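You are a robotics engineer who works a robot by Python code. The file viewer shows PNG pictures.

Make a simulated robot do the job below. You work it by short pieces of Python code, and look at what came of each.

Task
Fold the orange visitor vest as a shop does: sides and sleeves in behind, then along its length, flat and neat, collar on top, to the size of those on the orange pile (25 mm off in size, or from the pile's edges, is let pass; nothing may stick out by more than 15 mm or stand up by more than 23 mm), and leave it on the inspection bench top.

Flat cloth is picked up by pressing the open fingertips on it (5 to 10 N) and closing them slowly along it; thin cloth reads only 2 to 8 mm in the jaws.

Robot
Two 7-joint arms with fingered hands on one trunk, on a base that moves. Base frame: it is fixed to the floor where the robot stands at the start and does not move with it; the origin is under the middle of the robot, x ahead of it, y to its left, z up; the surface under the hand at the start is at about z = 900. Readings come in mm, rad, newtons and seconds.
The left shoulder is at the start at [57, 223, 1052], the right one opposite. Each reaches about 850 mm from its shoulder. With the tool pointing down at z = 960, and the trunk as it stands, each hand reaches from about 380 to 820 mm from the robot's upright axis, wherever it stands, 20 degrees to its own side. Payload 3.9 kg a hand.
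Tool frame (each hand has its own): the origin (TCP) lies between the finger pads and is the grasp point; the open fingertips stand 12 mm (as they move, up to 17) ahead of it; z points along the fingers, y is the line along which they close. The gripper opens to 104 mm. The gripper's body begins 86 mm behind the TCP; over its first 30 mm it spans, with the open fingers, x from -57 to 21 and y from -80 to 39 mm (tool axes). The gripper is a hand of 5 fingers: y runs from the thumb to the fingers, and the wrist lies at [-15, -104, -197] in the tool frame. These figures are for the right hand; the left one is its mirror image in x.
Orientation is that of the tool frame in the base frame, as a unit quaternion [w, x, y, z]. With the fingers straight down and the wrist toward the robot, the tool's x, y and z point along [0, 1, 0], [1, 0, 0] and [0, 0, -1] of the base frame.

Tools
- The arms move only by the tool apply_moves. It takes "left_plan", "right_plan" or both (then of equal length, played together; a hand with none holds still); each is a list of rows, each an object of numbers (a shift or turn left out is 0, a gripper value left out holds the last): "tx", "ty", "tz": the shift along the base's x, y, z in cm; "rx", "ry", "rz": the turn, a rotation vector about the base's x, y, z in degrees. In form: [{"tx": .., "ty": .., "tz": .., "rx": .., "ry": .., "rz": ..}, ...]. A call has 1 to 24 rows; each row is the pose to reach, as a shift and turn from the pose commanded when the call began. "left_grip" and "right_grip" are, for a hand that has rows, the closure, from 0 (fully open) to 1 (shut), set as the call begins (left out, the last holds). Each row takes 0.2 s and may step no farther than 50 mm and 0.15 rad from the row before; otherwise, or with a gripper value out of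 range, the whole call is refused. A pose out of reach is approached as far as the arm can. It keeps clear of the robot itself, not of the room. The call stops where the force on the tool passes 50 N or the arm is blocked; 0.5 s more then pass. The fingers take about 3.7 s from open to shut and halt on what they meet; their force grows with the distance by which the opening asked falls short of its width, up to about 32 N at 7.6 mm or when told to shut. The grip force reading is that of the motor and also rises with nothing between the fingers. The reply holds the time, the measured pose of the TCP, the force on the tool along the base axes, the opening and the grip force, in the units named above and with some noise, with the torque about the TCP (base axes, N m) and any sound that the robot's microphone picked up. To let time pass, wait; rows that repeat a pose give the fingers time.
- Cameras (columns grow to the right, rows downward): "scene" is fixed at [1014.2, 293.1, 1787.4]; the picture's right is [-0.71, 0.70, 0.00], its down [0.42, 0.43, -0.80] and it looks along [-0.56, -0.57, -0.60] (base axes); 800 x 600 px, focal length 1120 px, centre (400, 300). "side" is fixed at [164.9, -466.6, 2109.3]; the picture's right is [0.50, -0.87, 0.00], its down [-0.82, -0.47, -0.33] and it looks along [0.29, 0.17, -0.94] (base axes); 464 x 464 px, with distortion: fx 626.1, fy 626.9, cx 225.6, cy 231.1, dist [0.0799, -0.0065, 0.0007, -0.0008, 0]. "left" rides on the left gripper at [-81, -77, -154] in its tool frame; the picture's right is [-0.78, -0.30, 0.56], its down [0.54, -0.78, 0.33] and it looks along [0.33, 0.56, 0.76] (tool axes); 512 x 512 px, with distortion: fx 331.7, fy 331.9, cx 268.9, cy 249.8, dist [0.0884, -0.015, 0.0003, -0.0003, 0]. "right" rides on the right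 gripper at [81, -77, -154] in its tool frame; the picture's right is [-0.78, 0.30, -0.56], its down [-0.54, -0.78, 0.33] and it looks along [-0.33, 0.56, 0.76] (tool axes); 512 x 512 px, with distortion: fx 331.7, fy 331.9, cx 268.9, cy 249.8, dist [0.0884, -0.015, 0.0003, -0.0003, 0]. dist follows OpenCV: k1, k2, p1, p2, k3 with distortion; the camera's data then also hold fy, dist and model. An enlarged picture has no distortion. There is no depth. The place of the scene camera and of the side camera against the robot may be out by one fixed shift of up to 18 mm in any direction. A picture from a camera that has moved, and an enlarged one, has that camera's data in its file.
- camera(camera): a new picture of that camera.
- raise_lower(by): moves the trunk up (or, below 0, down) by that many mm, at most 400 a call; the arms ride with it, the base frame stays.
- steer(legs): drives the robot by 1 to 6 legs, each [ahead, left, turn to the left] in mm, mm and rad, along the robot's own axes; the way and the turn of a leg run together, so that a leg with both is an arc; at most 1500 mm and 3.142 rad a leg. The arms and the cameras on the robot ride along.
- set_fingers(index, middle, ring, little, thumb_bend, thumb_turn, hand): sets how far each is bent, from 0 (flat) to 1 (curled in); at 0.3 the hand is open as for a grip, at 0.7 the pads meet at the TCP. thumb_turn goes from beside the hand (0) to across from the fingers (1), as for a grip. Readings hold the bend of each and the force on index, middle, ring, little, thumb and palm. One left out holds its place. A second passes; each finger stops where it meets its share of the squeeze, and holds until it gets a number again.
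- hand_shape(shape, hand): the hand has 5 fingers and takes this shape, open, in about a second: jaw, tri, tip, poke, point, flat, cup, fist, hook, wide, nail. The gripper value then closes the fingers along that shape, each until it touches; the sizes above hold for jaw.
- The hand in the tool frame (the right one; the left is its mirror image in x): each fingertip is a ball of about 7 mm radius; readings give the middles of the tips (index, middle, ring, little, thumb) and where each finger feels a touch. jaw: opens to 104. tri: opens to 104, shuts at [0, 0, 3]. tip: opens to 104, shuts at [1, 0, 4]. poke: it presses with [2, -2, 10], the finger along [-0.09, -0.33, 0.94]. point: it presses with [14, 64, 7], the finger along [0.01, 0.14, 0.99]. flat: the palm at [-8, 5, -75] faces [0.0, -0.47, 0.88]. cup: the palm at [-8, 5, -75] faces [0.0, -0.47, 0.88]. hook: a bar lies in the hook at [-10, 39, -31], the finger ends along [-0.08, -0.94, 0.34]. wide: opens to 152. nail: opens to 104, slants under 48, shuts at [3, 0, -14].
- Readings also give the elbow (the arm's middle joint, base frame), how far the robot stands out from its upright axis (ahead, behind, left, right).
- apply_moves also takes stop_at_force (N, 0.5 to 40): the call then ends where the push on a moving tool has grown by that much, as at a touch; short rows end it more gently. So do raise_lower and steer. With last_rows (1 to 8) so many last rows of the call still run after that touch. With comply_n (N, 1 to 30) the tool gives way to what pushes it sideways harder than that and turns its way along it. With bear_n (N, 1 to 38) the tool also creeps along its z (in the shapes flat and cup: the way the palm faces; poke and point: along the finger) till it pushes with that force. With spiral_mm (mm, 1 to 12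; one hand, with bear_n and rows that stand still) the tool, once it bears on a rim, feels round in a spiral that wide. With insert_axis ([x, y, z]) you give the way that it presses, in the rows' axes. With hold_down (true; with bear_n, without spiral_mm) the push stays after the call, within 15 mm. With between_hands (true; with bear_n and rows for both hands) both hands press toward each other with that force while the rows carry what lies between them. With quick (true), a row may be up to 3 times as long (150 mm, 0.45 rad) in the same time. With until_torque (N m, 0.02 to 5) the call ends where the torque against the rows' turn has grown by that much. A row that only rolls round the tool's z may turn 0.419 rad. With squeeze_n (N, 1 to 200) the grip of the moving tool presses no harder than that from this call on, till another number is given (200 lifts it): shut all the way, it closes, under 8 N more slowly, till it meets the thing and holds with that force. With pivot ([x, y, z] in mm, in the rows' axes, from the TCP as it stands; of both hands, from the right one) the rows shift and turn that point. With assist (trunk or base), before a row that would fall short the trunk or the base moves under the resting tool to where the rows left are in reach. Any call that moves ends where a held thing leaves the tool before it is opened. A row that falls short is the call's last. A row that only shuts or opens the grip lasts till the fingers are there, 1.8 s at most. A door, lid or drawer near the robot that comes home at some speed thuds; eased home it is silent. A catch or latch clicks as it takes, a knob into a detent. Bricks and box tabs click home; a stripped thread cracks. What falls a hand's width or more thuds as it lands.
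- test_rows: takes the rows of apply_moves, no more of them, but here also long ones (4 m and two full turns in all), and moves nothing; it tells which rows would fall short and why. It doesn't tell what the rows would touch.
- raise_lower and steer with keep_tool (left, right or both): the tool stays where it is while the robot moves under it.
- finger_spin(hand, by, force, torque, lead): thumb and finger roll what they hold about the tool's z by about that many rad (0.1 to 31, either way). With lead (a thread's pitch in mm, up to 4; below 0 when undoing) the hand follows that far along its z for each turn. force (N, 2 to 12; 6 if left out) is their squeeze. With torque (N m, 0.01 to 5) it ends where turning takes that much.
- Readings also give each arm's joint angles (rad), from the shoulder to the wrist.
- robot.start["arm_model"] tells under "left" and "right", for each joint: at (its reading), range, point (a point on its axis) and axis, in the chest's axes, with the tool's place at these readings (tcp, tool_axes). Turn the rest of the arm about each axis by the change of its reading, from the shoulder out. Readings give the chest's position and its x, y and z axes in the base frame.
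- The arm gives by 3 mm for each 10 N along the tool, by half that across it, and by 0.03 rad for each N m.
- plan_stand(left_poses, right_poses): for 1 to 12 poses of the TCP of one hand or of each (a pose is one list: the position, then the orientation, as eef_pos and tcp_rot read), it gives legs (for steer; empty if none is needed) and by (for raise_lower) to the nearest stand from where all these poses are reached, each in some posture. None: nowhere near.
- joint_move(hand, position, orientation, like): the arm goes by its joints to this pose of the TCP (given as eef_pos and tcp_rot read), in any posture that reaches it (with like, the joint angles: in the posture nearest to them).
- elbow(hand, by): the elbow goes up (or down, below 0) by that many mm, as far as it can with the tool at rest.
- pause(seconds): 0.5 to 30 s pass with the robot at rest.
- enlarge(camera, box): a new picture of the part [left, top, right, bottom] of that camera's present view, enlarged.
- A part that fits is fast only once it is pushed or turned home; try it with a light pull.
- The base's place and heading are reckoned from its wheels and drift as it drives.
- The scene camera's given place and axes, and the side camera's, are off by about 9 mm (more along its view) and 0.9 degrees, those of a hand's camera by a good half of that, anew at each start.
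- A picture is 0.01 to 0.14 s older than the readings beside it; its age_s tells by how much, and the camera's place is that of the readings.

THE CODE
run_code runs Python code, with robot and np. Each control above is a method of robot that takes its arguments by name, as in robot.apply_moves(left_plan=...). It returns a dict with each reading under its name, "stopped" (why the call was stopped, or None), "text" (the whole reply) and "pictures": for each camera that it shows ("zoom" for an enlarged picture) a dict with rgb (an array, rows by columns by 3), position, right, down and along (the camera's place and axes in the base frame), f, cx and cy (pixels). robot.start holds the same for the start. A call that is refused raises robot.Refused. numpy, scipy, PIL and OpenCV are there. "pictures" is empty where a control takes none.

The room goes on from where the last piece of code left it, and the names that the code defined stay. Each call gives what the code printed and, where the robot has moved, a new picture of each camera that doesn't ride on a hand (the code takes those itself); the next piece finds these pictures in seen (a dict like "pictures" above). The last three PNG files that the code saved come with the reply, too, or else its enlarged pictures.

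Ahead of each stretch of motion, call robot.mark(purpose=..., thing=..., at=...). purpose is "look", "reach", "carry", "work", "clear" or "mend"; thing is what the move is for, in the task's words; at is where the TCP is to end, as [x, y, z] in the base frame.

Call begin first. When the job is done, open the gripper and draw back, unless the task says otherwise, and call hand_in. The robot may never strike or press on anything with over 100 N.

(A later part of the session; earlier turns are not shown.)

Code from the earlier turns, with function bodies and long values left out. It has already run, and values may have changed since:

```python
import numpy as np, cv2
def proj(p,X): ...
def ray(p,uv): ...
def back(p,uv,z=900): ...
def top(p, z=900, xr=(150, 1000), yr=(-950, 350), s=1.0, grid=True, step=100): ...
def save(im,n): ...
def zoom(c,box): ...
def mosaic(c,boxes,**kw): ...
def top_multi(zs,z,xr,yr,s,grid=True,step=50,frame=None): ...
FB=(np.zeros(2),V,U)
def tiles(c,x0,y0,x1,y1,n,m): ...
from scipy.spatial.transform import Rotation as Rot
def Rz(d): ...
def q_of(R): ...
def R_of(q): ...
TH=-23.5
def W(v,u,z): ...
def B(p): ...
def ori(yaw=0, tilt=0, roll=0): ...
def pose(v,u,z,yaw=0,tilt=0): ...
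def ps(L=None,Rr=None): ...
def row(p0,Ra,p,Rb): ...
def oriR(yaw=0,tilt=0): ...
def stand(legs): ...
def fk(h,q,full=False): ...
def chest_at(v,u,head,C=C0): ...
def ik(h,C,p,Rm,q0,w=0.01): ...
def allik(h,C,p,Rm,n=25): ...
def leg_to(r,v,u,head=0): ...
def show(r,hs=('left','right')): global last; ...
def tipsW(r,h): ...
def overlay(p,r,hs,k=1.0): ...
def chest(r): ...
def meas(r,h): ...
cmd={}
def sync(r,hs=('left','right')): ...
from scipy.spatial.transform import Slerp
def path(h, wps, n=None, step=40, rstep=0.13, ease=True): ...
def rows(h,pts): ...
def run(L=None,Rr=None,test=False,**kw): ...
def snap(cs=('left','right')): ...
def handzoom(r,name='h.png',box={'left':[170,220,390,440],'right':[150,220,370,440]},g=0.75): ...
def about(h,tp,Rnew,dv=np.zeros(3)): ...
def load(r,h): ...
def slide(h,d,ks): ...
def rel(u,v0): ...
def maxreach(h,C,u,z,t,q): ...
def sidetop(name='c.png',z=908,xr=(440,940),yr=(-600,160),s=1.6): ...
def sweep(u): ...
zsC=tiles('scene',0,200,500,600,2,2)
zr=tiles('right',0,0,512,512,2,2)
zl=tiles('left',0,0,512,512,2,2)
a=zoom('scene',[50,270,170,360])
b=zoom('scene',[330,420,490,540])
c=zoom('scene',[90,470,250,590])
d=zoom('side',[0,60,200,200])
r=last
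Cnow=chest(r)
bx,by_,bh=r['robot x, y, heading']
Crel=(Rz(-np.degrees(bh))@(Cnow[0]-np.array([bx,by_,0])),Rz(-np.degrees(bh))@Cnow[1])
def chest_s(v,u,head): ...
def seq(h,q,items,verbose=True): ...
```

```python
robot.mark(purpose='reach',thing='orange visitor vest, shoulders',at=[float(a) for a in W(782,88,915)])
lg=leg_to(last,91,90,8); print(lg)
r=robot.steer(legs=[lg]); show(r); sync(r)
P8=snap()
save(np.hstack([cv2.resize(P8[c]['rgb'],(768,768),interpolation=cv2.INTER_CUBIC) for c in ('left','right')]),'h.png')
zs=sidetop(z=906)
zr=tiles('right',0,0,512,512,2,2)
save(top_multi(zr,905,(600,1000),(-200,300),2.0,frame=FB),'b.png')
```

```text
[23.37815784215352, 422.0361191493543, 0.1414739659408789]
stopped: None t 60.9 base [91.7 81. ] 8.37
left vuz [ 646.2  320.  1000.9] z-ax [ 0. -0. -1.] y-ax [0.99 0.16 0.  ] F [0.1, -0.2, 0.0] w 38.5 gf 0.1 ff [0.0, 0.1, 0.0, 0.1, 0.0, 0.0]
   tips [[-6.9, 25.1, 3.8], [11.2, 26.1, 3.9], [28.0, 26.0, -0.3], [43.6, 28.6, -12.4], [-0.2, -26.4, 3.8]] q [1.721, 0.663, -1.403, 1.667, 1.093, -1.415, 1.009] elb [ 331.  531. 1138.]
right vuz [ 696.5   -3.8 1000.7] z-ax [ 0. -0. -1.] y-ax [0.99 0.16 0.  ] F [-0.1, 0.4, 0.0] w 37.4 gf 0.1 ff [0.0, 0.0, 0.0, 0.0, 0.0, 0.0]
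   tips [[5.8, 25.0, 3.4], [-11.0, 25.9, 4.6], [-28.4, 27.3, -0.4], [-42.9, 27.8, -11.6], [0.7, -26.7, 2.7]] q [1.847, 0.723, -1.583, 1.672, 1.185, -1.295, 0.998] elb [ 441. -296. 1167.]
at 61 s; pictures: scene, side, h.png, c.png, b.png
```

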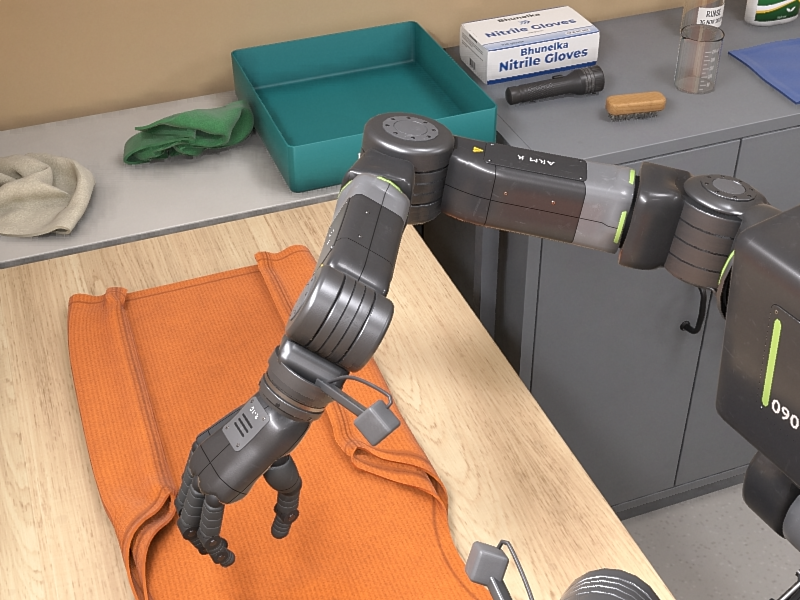

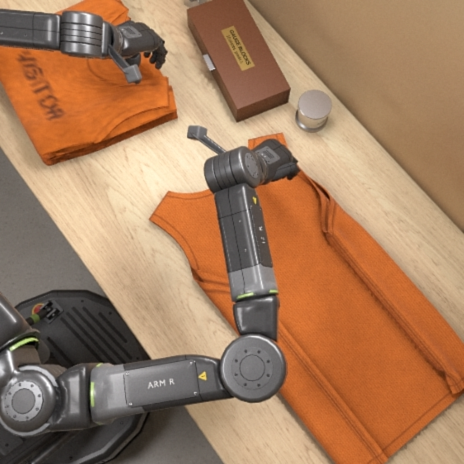

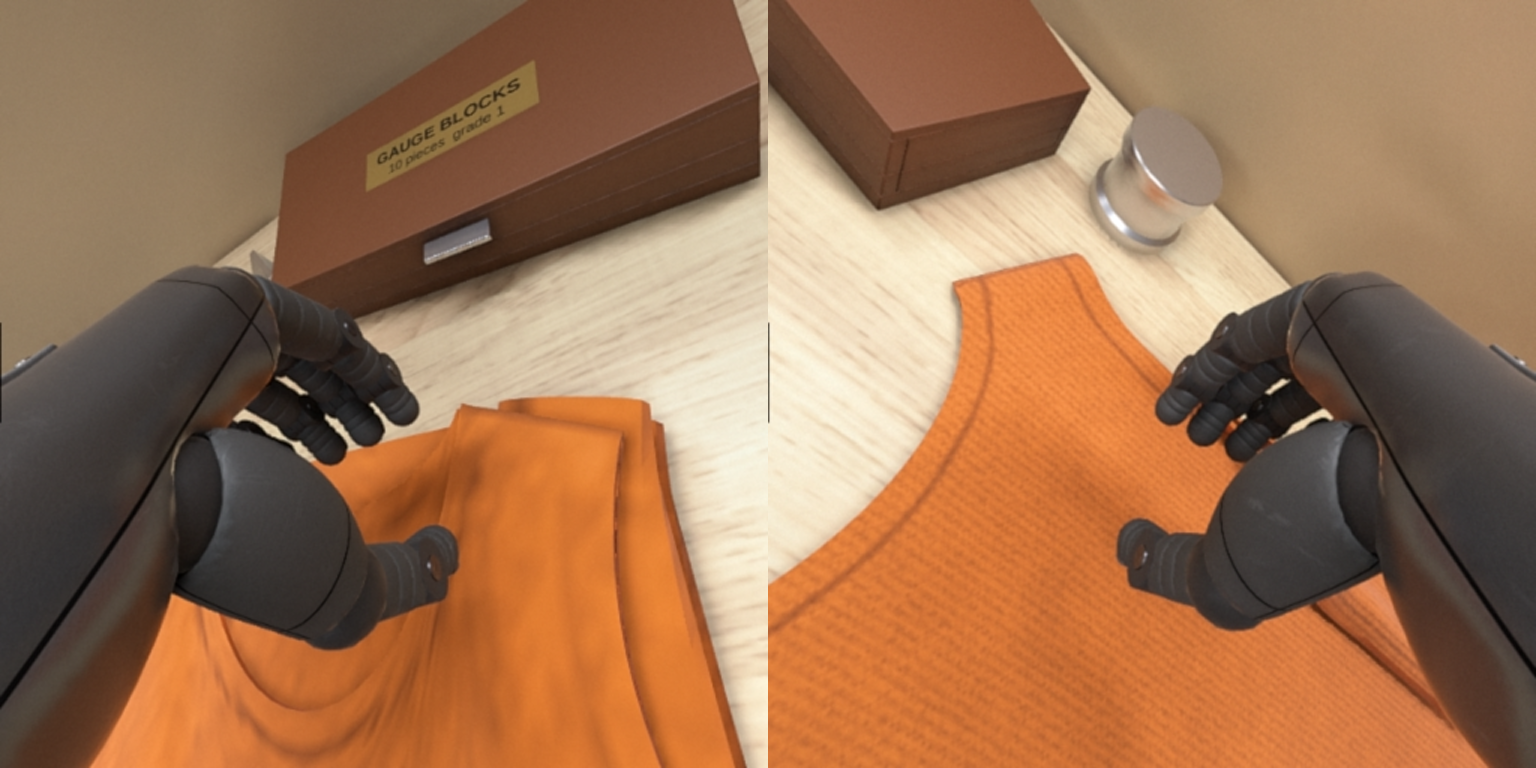

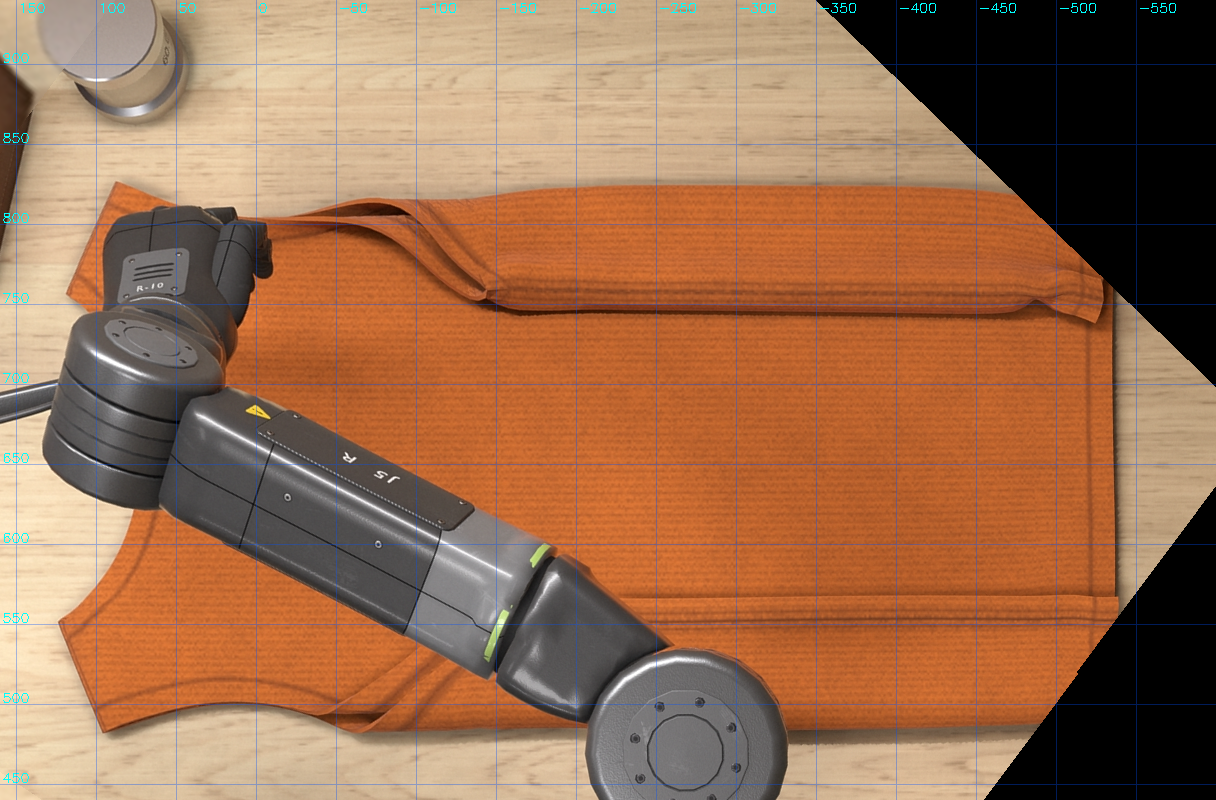

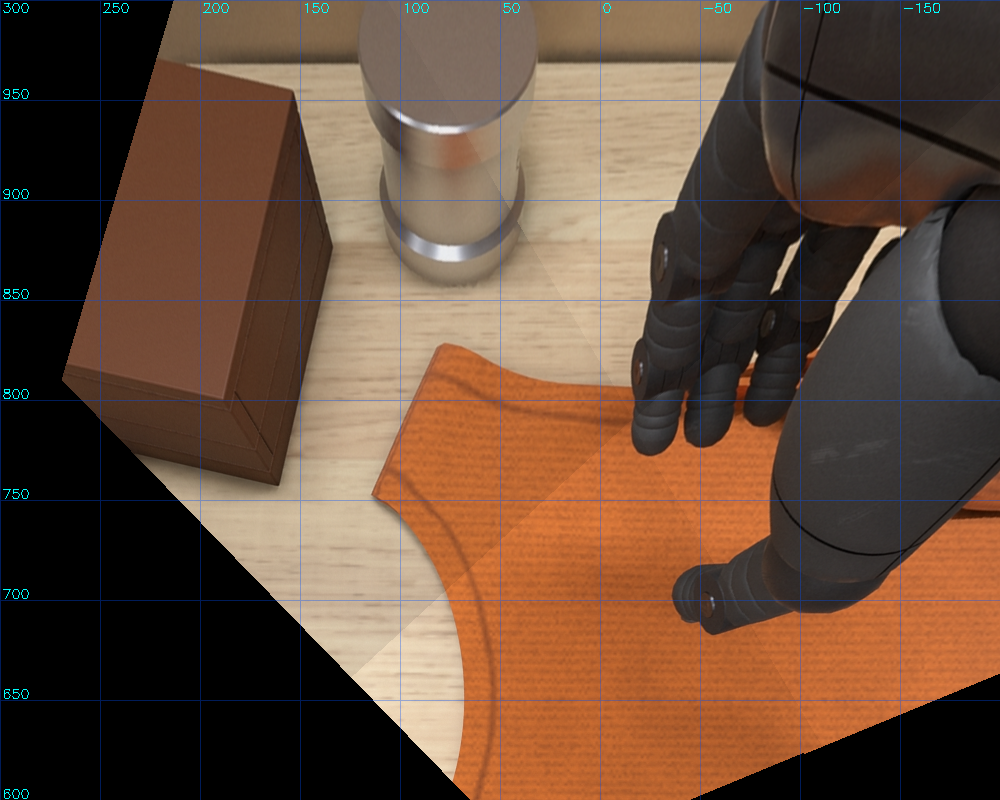

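```python
Lp=path('left',[(W(570,170,992),ori(-42,2)),(W(530,100,965),ori(-64,4)),(W(522,86,945),ori(-68,5))],n=15)
Rp=path('right',[(W(755,52,985),ori(48,-3)),(W(772,75,960),ori(63,-5)),(W(775,81,945),ori(66,-6))],n=15)
t=run(Lp,Rp,test=True)
if 'every row' in t['text']:
    r=run(Lp,Rp,right_grip=0.68); show(r)
    P9=snap()
    save(np.hstack([overlay(P9[h],r,[h],1.5) for h in ('left','right')]),'h.png')
    zl=[zoom('left',[130,170,450,490])]; zr=[zoom('right',[90,170,410,490])]
    save(np.hstack([top_multi(zl+[P9['left']],904,(440,620),(0,180),4,frame=FB,step=20),top_multi(zr+[P9['right']],904,(710,890),(0,180),4,frame=FB,step=20)]),'c.png')
```

```text
every row is in reach
left fingertips at the last pose, as now bent (base frame): [[506.0, -156.0, 943.0], [523.0, -156.0, 943.0], [540.0, -156.0, 947.0], [555.0, -158.0, 959.0], [514.0, -103.0, 939.0]]
right fingertips at the last pose, as now bent (base frame): [[757.0, -214.0, 938.0], [769.0, -226.0, 938.0], [782.0, -238.0, 942.0], [794.0, -247.0, 953.0], [723.0, -253.0, 944.0]]
stopped: None t 64.2 base [91.7 81. ] 8.37
left vuz [521.9  85.2 944.7] z-ax [ 0.03 -0.08 -1.  ] y-ax [ 0.37 -0.92  0.09] F [0.0, -0.2, 0.0] w 38.5 gf 0.0 ff [0.1, 0.1, 0.0, 0.1, 0.1, 0.0]
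   tips [[-6.9, 25.1, 3.8], [11.2, 26.1, 3.9], [28.0, 26.0, -0.3], [43.6, 28.6, -12.4], [-0.2, -26.4, 3.8]] q [1.524, 0.457, -1.356, 1.862, 1.457, -1.019, 0.056] elb [ 370.  477. 1081.]
right vuz [775.5  81.1 944.9] z-ax [-0.04 -0.09 -0.99] y-ax [ 0.4   0.91 -0.1 ] F [0.0, 0.0, 0.0] w 33.4 gf 0.0 ff [0.0, 0.0, 0.0, 0.0, 0.0, 0.0]
   tips [[6.2, 24.1, 3.9], [-11.0, 24.0, 4.6], [-27.7, 25.3, 0.7], [-43.2, 27.3, -12.3], [0.3, -25.8, 2.9]] q [1.655, 0.241, -1.36, 0.658, 1.712, -1.246, -0.63] elb [ 487. -144. 1120.]
at 64 s; pictures: scene, side, h.png, c.png
```

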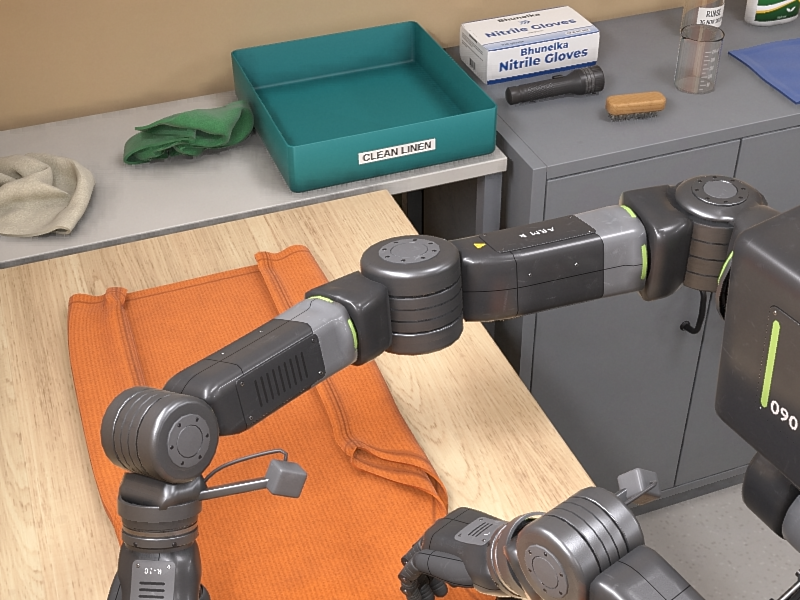

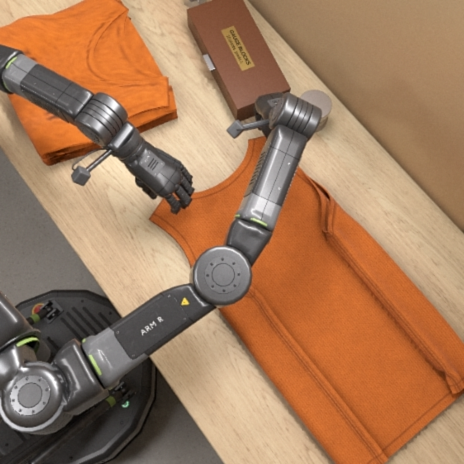

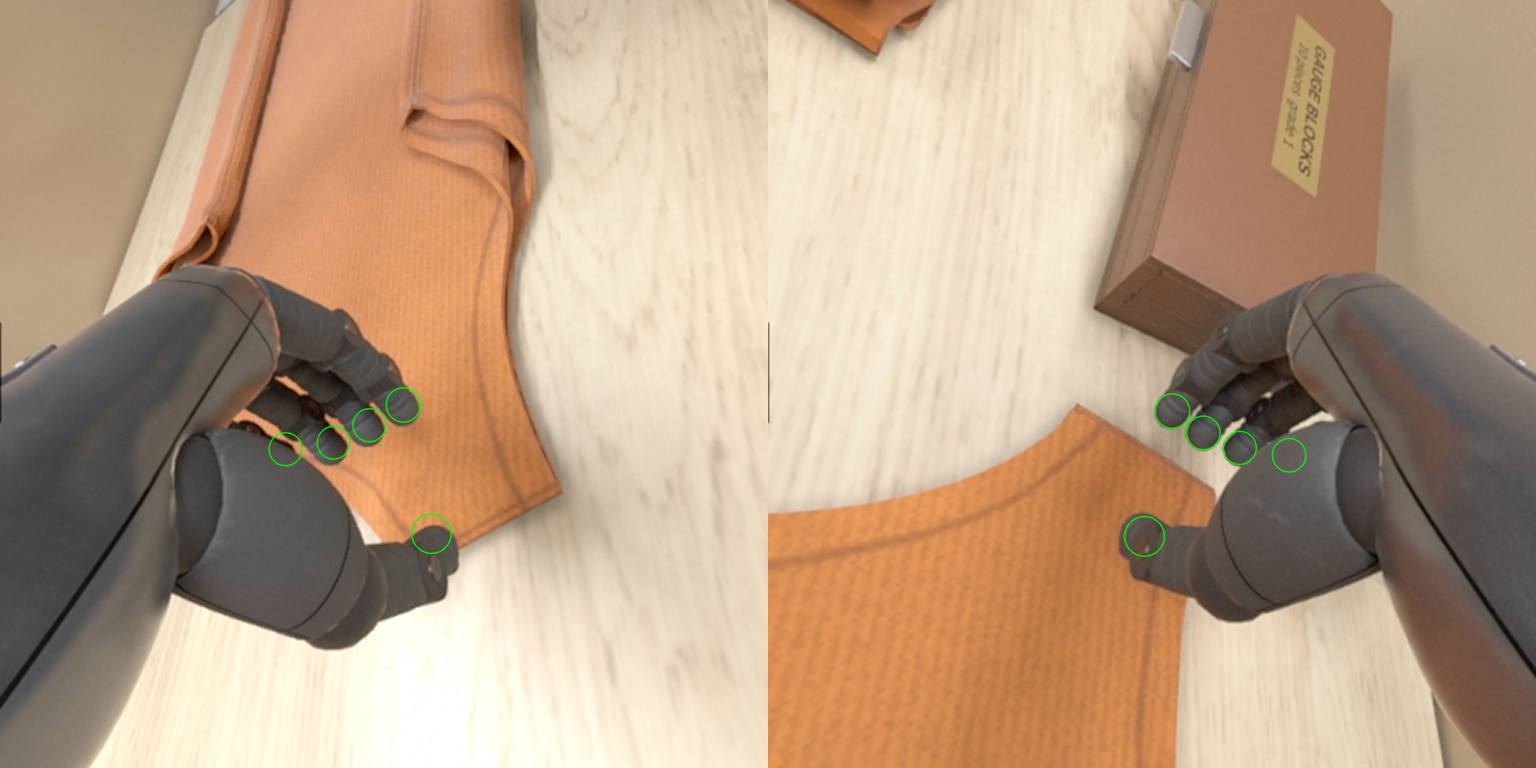

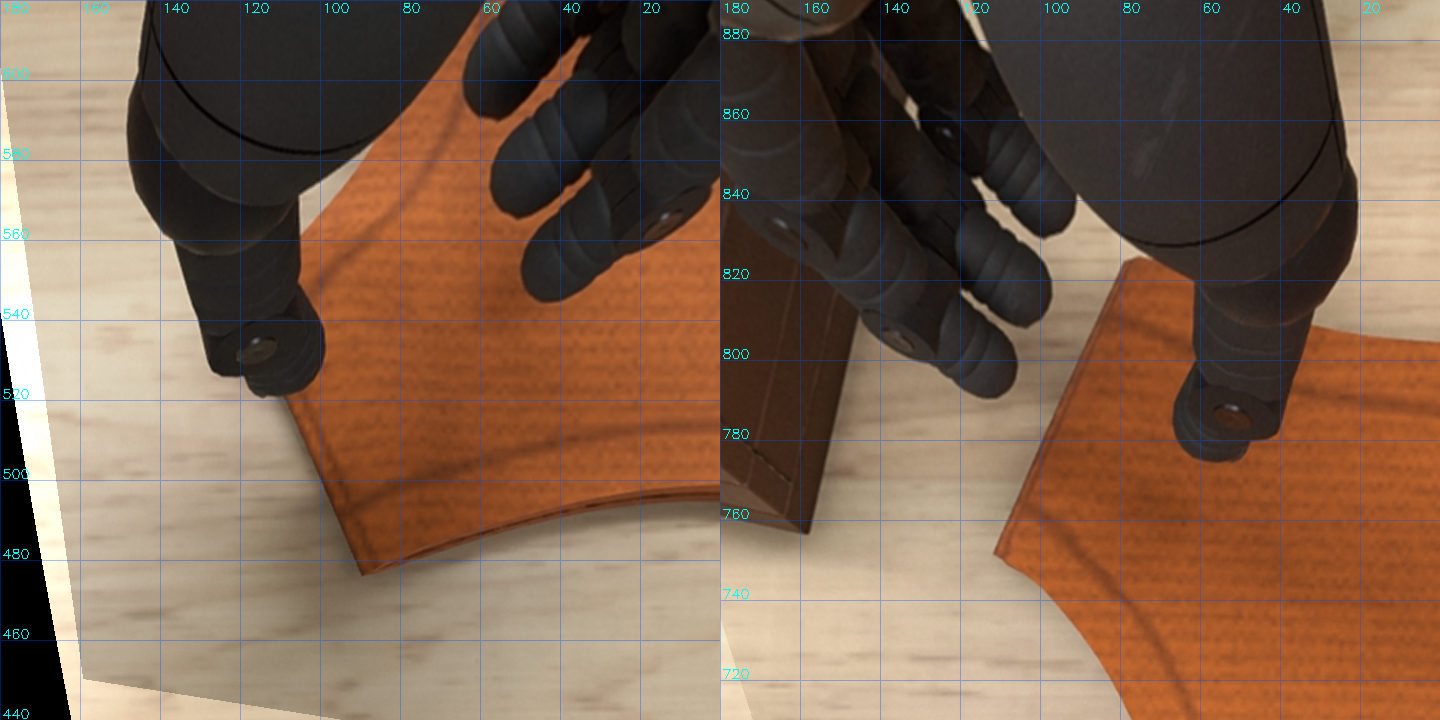

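```python
Lp=path('left',[(W(515.7,85.3,921),ori(-66,5))],n=4); Rp=path('right',[(W(774.4,80.3,921),ori(65,-6))],n=4)
r=run(Lp,Rp); show(r)
if not r['stopped']:
    r=run([cmd['left']]*6,[cmd['right']]*6,bear_n=7); show(r); print(load(r,'left'),load(r,'right'))
zz=handzoom(r)
```

```text
stopped: None t 65.4 base [91.7 81. ] 8.37
left vuz [515.6  84.6 921.1] z-ax [ 0.03 -0.08 -1.  ] y-ax [ 0.4  -0.91  0.09] F [0.0, -0.1, 0.0] w 38.5 gf 0.0 ff [0.0, 0.0, 0.1, 0.0, 0.0, 0.0]
   tips [[-6.9, 25.1, 3.8], [11.2, 26.1, 3.9], [28.0, 26.0, -0.3], [43.6, 28.6, -12.4], [-0.2, -26.4, 3.8]] q [1.48, 0.468, -1.388, 1.897, 1.374, -0.988, 0.119] elb [ 366.  480. 1068.]
right vuz [775.1  80.  920.2] z-ax [-0.04 -0.09 -0.99] y-ax [ 0.42  0.9  -0.1 ] F [-0.1, 0.4, 0.0] w 33.4 gf 0.0 ff [0.0, 0.0, 0.0, 0.0, 0.1, 0.1]
   tips [[6.2, 24.1, 3.9], [-11.0, 24.0, 4.6], [-27.7, 25.3, 0.7], [-43.2, 27.3, -12.3], [0.3, -25.8, 2.9]] q [1.625, 0.255, -1.405, 0.684, 1.73, -1.189, -0.611] elb [ 487. -149. 1110.]
stopped: None t 67.2 base [91.7 81. ] 8.37
left vuz [515.8  84.  914.4] z-ax [ 0.03 -0.08 -1.  ] y-ax [ 0.4  -0.91  0.09] F [-0.6, 0.3, 8.0] w 37.9 gf 0.0 ff [0.1, 0.0, 0.1, 0.1, 4.4, 0.1]
   tips [[-6.9, 25.1, 3.8], [11.2, 26.1, 3.9], [28.0, 26.0, -0.3], [43.6, 28.6, -12.4], [-0.2, -26.4, 3.8]] q [1.464, 0.468, -1.393, 1.89, 1.358, -0.976, 0.113] elb [ 365.  479. 1063.]
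right vuz [774.4  79.6 914.1] z-ax [-0.04 -0.09 -0.99] y-ax [ 0.42  0.9  -0.1 ] F [0.2, 0.8, 5.4] w 31.9 gf 5.3 ff [0.1, 0.1, 0.0, 0.0, 0.0, 0.1]
   tips [[6.1, 21.2, 3.4], [-11.0, 21.3, 2.3], [-27.6, 20.3, -0.5], [-42.8, 21.7, -12.3], [0.8, -21.1, 1.8]] q [1.609, 0.26, -1.4, 0.691, 1.724, -1.175, -0.616] elb [ 486. -151. 1106.]
[-3.1  4.1  8. ] [19.7 -3.5  5.4]
at 67 s; pictures: scene, side, h.png
```

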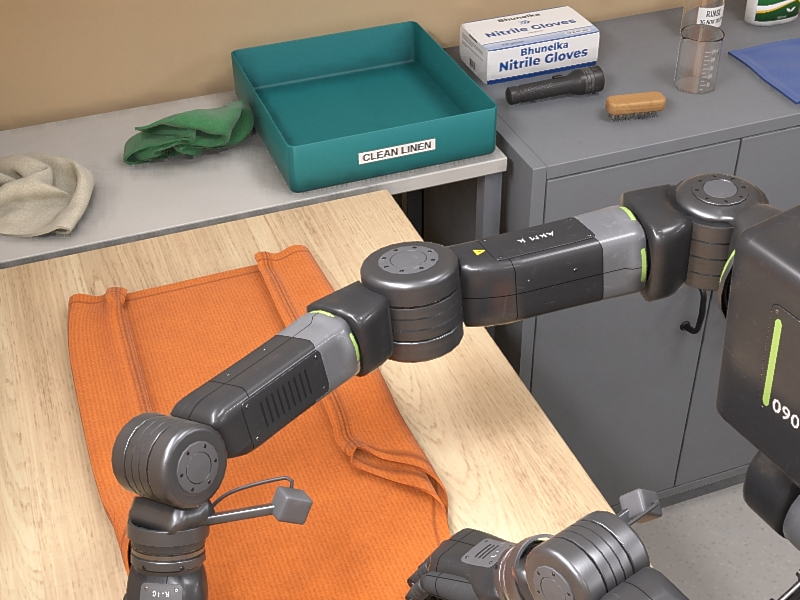

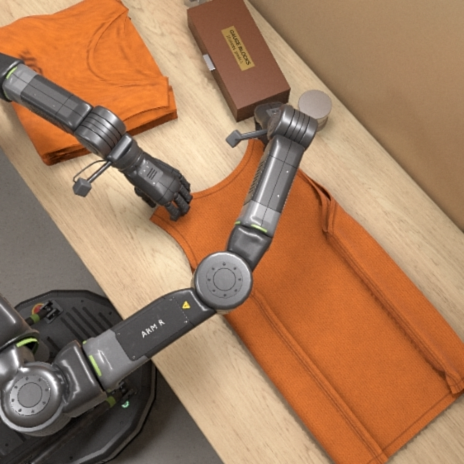

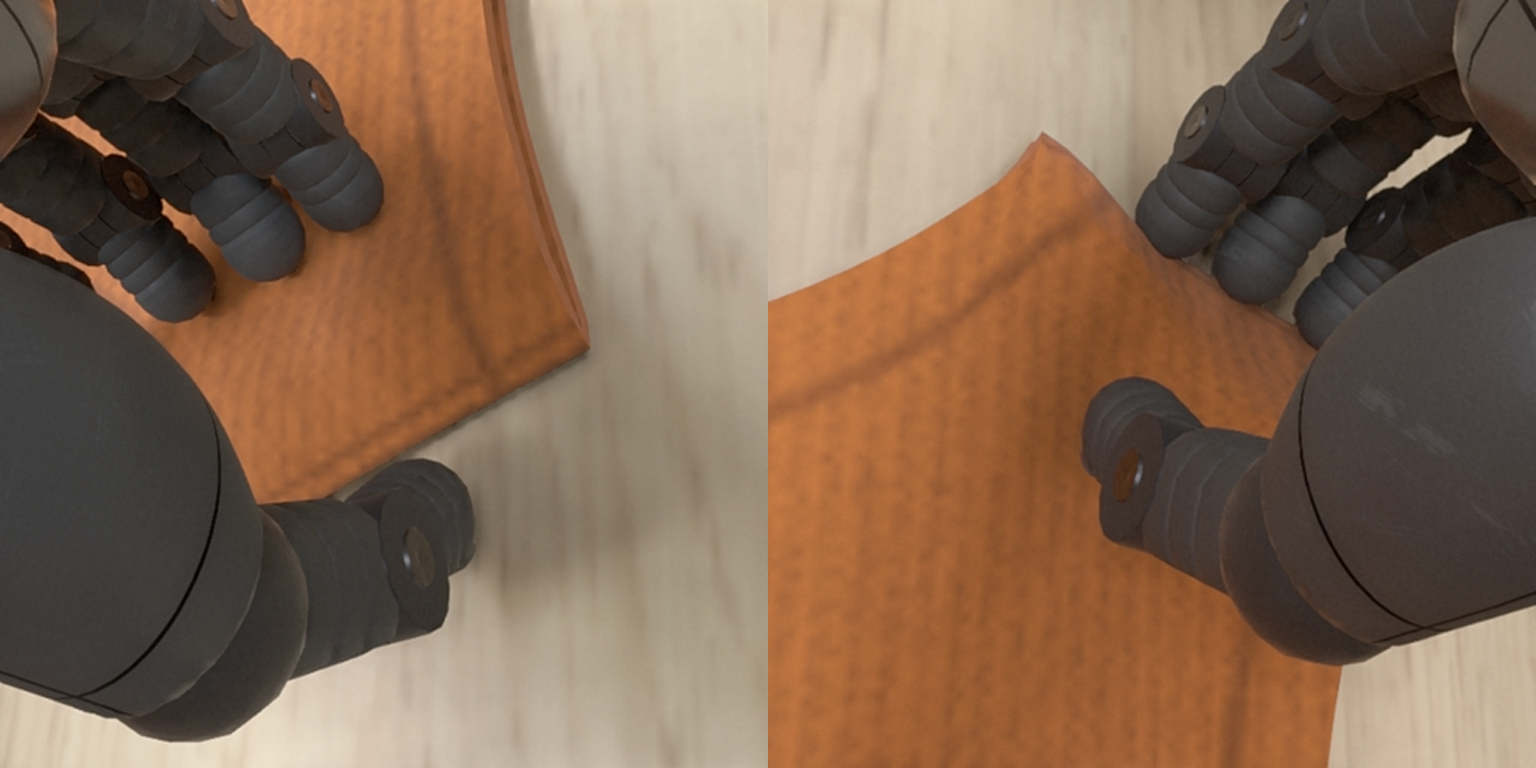

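```python
robot.mark(purpose='reach',thing='orange visitor vest, pinch of the shoulders',at=[float(a) for a in W(770,70,915)])
ks=[0.2,0.4,0.6,0.8,0.95,1,1,1,1,1]
dl=cmd['left'][1][:,1]*13; dr=-cmd['right'][1][:,1]*10; dl[2]=0.5; dr[2]=0.5
r=run(slide('left',dl,ks),slide('right',dr,[0.25,0.5,0.75,0.95,1,1,1,1,1,1]),bear_n=7,left_grip=1,right_grip=1,squeeze_n=16); show(r); print(load(r,'left'),load(r,'right'))
zz=handzoom(r)
```

```text
stopped: None t 69.9 base [91.7 81. ] 8.37
left vuz [520.7  71.1 915.8] z-ax [ 0.04 -0.08 -1.  ] y-ax [ 0.4  -0.91  0.09] F [0.3, -1.2, 6.3] w 0.0 gf 15.9 ff [0.0, 0.0, 0.0, 0.1, 0.0, 0.0]
   tips [[-2.4, 5.0, 3.8], [9.9, 4.5, 4.1], [27.5, -0.1, 0.3], [42.7, 1.3, -12.5], [2.3, -9.1, 4.8]] q [1.47, 0.426, -1.395, 1.862, 1.342, -0.977, 0.124] elb [ 372.  468. 1064.]
right vuz [769.9  71.8 912.8] z-ax [-0.04 -0.09 -0.99] y-ax [ 0.42  0.9  -0.1 ] F [0.6, 1.9, 6.9] w 8.8 gf 15.3 ff [0.0, 0.0, 0.0, 0.0, 0.0, 0.0]
   tips [[6.1, 10.6, 2.6], [-11.0, 9.6, 3.7], [-28.2, 6.2, -0.1], [-42.8, 7.4, -12.2], [1.0, -5.0, 0.7]] q [1.602, 0.3, -1.4, 0.75, 1.717, -1.173, -0.593] elb [ 486. -164. 1104.]
[ 3.5 -0.2  6.3] [ 7.5 -6.2  6.9]
at 70 s; pictures: scene, side, h.png
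```

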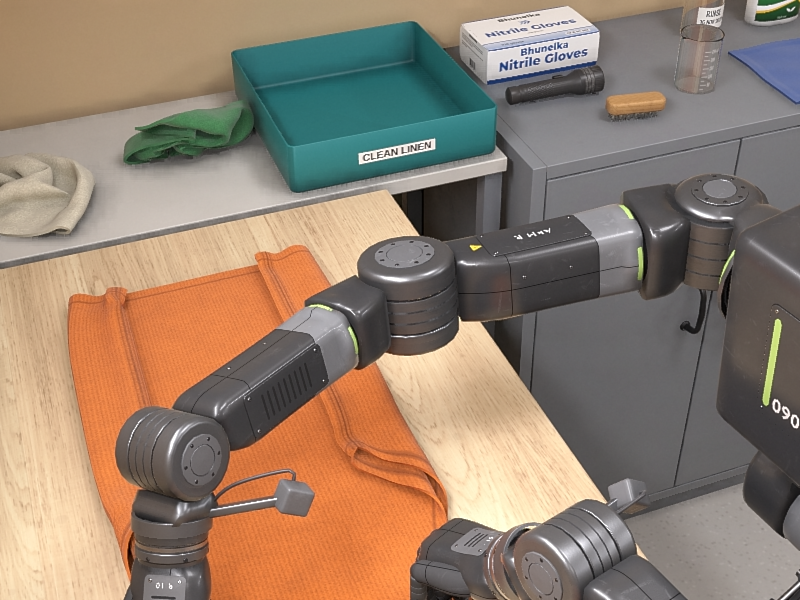

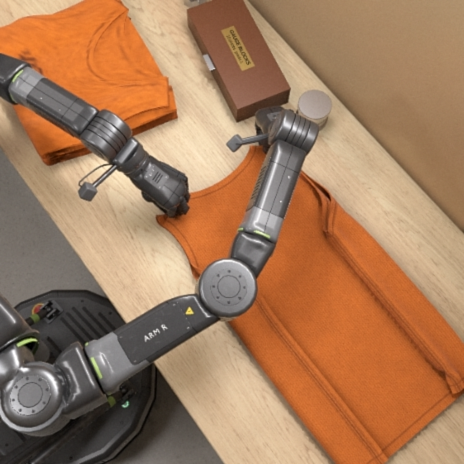

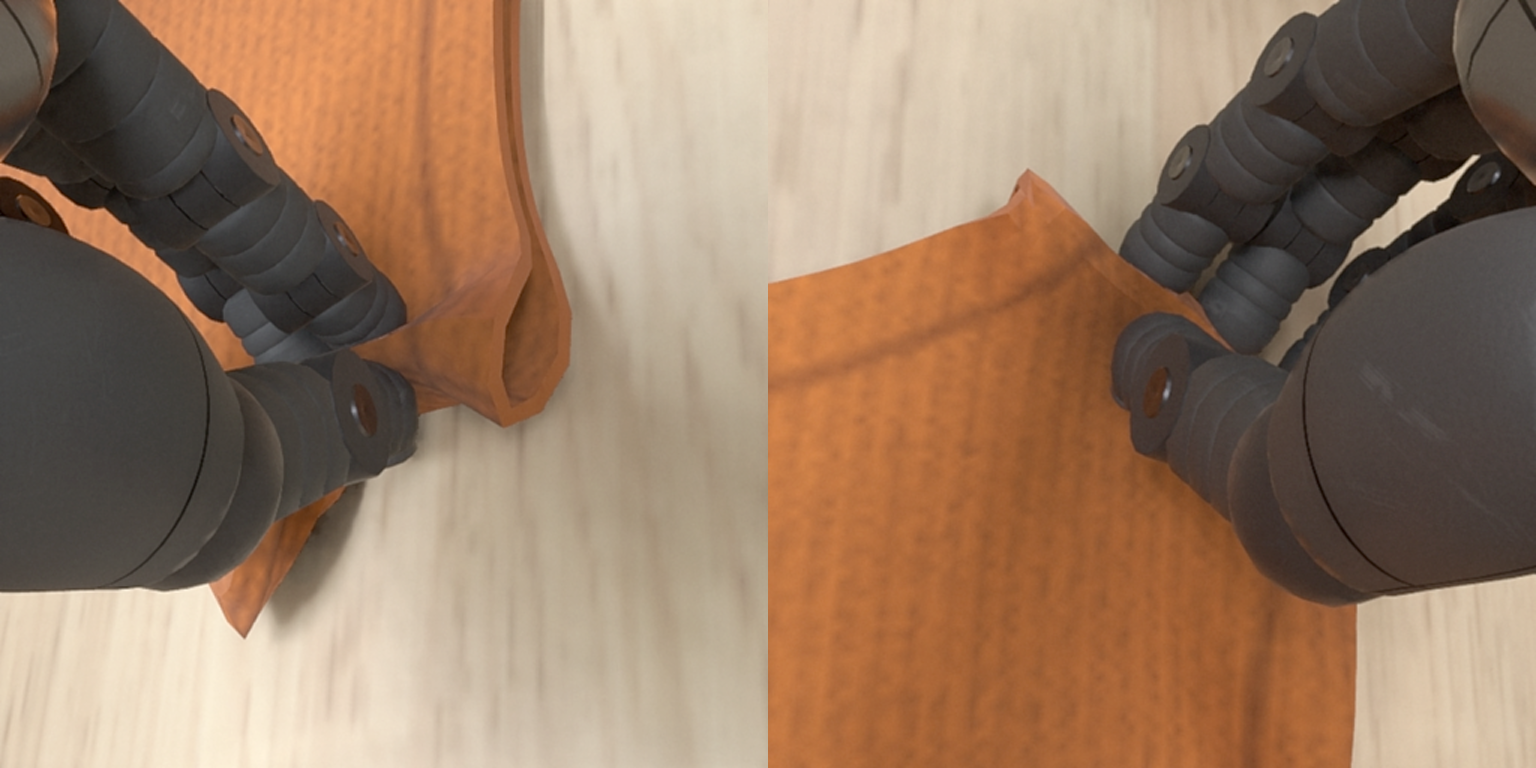

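```python
robot.mark(purpose='work',thing='orange visitor vest, fold shoulders to the hem',at=[float(a) for a in W(785,-510,930)])
Lp=path('left',[(W(520.5,68,930),ori(-67,4)),(W(519.5,48,965),ori(-72,1))],n=7)
Rp=path('right',[(W(770.5,69,929),ori(66,-4)),(W(773,50,965),ori(69,0))],n=7)
r=run(Lp,Rp); show(r)
zz=handzoom(r,box={'left':[110,150,470,510],'right':[70,150,430,510]})
a=zoom('side',[120,80,360,320]); save(cv2.resize(a['rgb'],(928,928),interpolation=cv2.INTER_CUBIC),'a.png')
```

```text
stopped: None t 72.4 base [91.7 81. ] 8.37
left vuz [519.7  48.6 961.9] z-ax [-0.   -0.01 -1.  ] y-ax [ 0.32 -0.95  0.01] F [0.1, -0.3, -0.2] w 0.0 gf 16.0 ff [0.0, 0.0, 0.0, 0.1, 0.0, 0.0]
   tips [[-2.4, 5.0, 3.8], [9.9, 4.5, 4.1], [27.5, -0.1, 0.3], [42.7, 1.3, -12.5], [2.3, -9.1, 4.8]] q [1.58, 0.304, -1.346, 1.747, 1.513, -1.124, 0.031] elb [ 394.  433. 1097.]
right vuz [772.7  48.2 958.9] z-ax [-0. -0. -1.] y-ax [ 0.36  0.93 -0.  ] F [-0.2, 0.3, 0.0] w 3.3 gf 15.6 ff [0.0, 0.0, 0.1, 0.1, 0.0, 0.0]
   tips [[6.8, 9.5, 4.0], [-11.1, 7.7, 3.7], [-27.6, 3.1, 1.1], [-41.5, 4.8, -11.7], [1.6, -4.3, 1.1]] q [1.627, 0.393, -1.307, 0.817, 1.768, -1.22, -0.682] elb [ 481. -194. 1114.]
at 72 s; pictures: scene, side, h.png, a.png
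```

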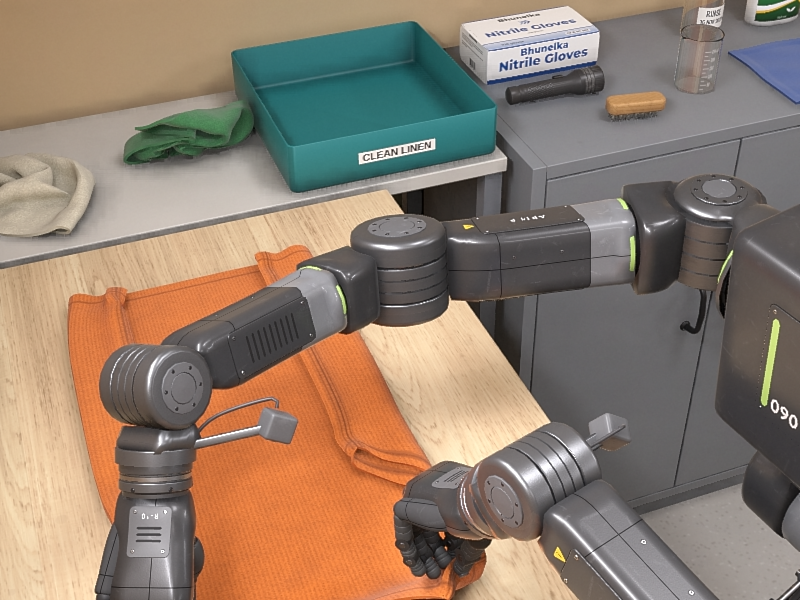

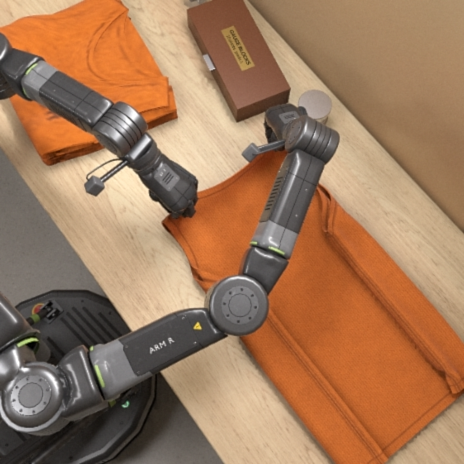

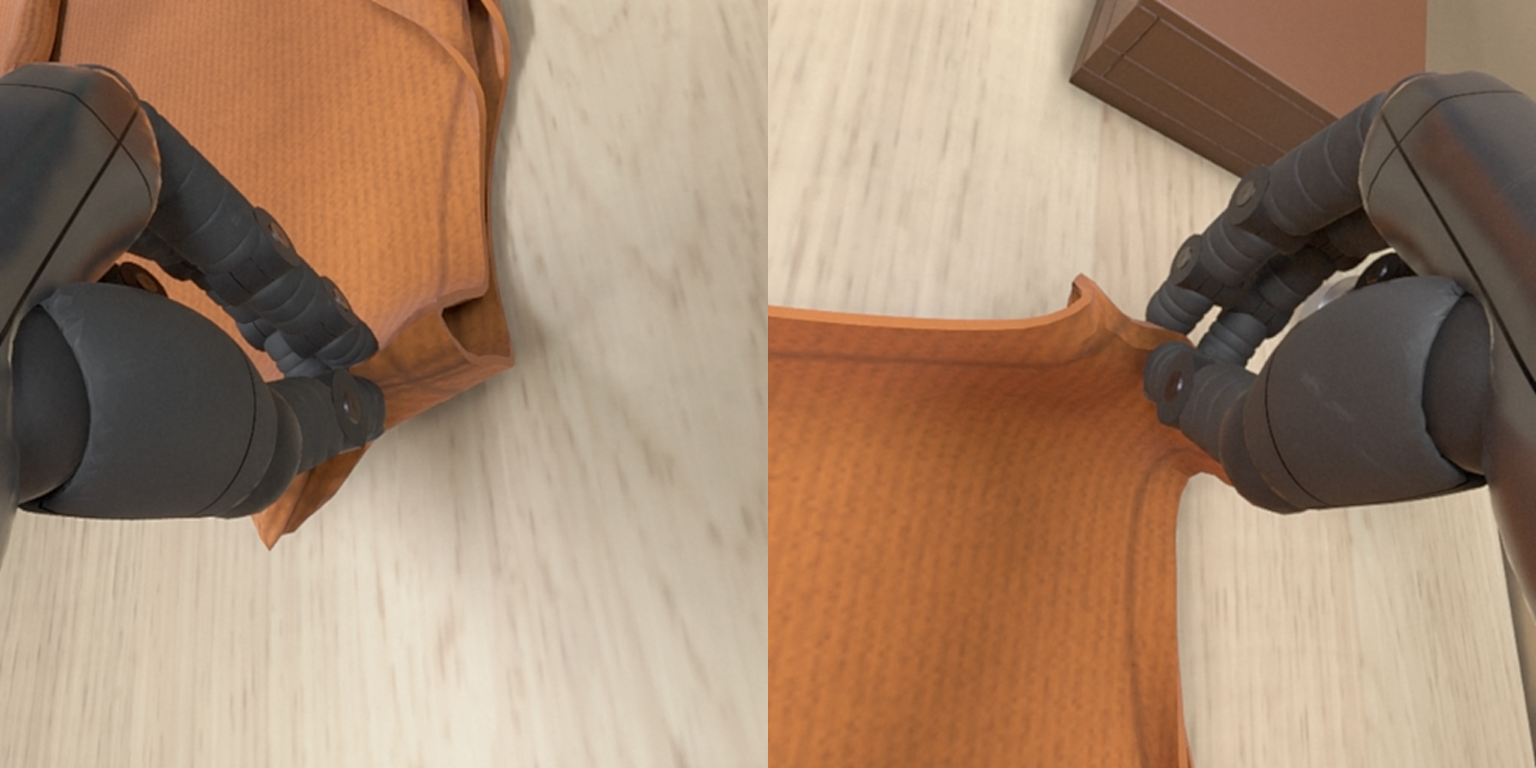

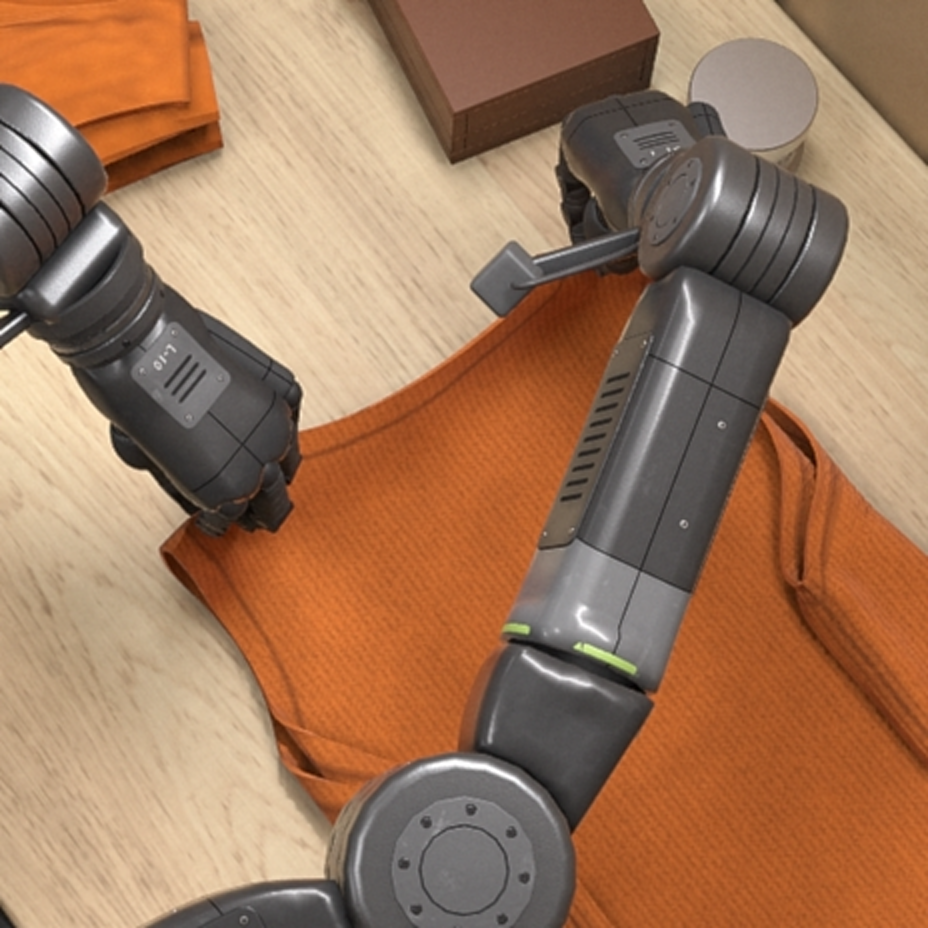

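```python
Lp=path('left',[(W(517,30,1000),ori(-78,0)),(W(514,12,1035),ori(-84,-2))],n=6)
Rp=path('right',[(W(776,27,1000),ori(71,3)),(W(778,5,1035),ori(73,6))],n=6)
t=run(Lp,Rp,test=True)
if 'every row' in t['text']:
    r=run(Lp,Rp); show(r)
    lg=leg_to(r,92,-125,8.3); print(lg)
    r=robot.steer(legs=[lg]); show(r); sync(r)
    P10=snap()
    save(np.hstack([cv2.resize(P10[c]['rgb'],(768,768),interpolation=cv2.INTER_CUBIC) for c in ('left','right')]),'h.png')
    a=zoom('side',[140,130,440,430]); save(cv2.resize(a['rgb'],(928,928),interpolation=cv2.INTER_CUBIC),'a.png')
```

```text
every row is in reach
left fingertips at the last pose, as now bent (base frame): [[474.0, -197.0, 1027.0], [486.0, -201.0, 1026.0], [504.0, -201.0, 1031.0], [518.0, -208.0, 1042.0], [483.0, -185.0, 1027.0]]
right fingertips at the last pose, as now bent (base frame): [[716.0, -295.0, 1027.0], [728.0, -308.0, 1027.0], [738.0, -323.0, 1029.0], [749.0, -332.0, 1042.0], [710.0, -309.0, 1028.0]]
stopped: None t 74.6 base [91.7 81. ] 8.37
left vuz [ 514.6   12.9 1031. ] z-ax [-0.01  0.04 -1.  ] y-ax [ 0.11 -0.99 -0.04] F [0.6, -0.5, -0.4] w 0.0 gf 15.8 ff [0.0, 0.0, 0.0, 0.0, 0.0, 0.0]
   tips [[-2.4, 5.0, 3.8], [9.9, 4.5, 4.1], [27.5, -0.1, 0.3], [42.7, 1.3, -12.5], [1.8, -9.7, 3.3]] q [1.703, 0.134, -1.265, 1.536, 1.724, -1.286, -0.192] elb [ 410.  380. 1140.]
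right vuz [ 777.8    2.6 1029.1] z-ax [ 0.03  0.09 -0.99] y-ax [0.3  0.95 0.1 ] F [-0.5, 0.8, -0.1] w 3.3 gf 16.2 ff [0.1, 0.0, 0.0, 0.0, 0.1, 0.0]
   tips [[6.8, 9.5, 4.0], [-11.0, 7.4, 3.6], [-27.6, 3.1, 1.1], [-41.5, 4.8, -11.7], [1.6, -4.3, 1.1]] q [1.693, 0.452, -1.19, 0.737, 1.848, -1.358, -0.846] elb [ 476. -214. 1138.]
[-29.58303816449632, -203.85241116177147, -0.0012900463031380593]
stopped: None t 76.7 base [  90.6 -123.6] 9.06
left vuz [ 517.7 -189.2 1030.5] z-ax [-0.01  0.04 -1.  ] y-ax [ 0.12 -0.99 -0.04] F [0.4, -0.4, 0.0] w 0.0 gf 16.0 ff [0.0, 0.0, 0.1, 0.0, 0.1, 0.0]
   tips [[-2.4, 5.0, 3.8], [9.9, 4.5, 4.1], [27.5, -0.1, 0.3], [42.7, 1.3, -12.5], [1.8, -9.7, 3.3]] q [1.703, 0.133, -1.265, 1.534, 1.724, -1.286, -0.194] elb [ 412.  178. 1140.]
right vuz [ 780.8 -198.8 1028.7] z-ax [ 0.03  0.1  -0.99] y-ax [0.29 0.95 0.1 ] F [-0.4, 0.7, -0.1] w 3.1 gf 15.6 ff [0.0, 0.1, 0.0, 0.0, 0.1, 0.0]
   tips [[6.8, 9.5, 4.0], [-11.3, 7.4, 2.7], [-27.6, 3.1, 1.1], [-41.5, 4.8, -11.7], [1.6, -4.3, 1.1]] q [1.693, 0.454, -1.189, 0.735, 1.85, -1.356, -0.85] elb [ 479. -415. 1137.]
at 77 s; pictures: scene, side, h.png, a.png
```

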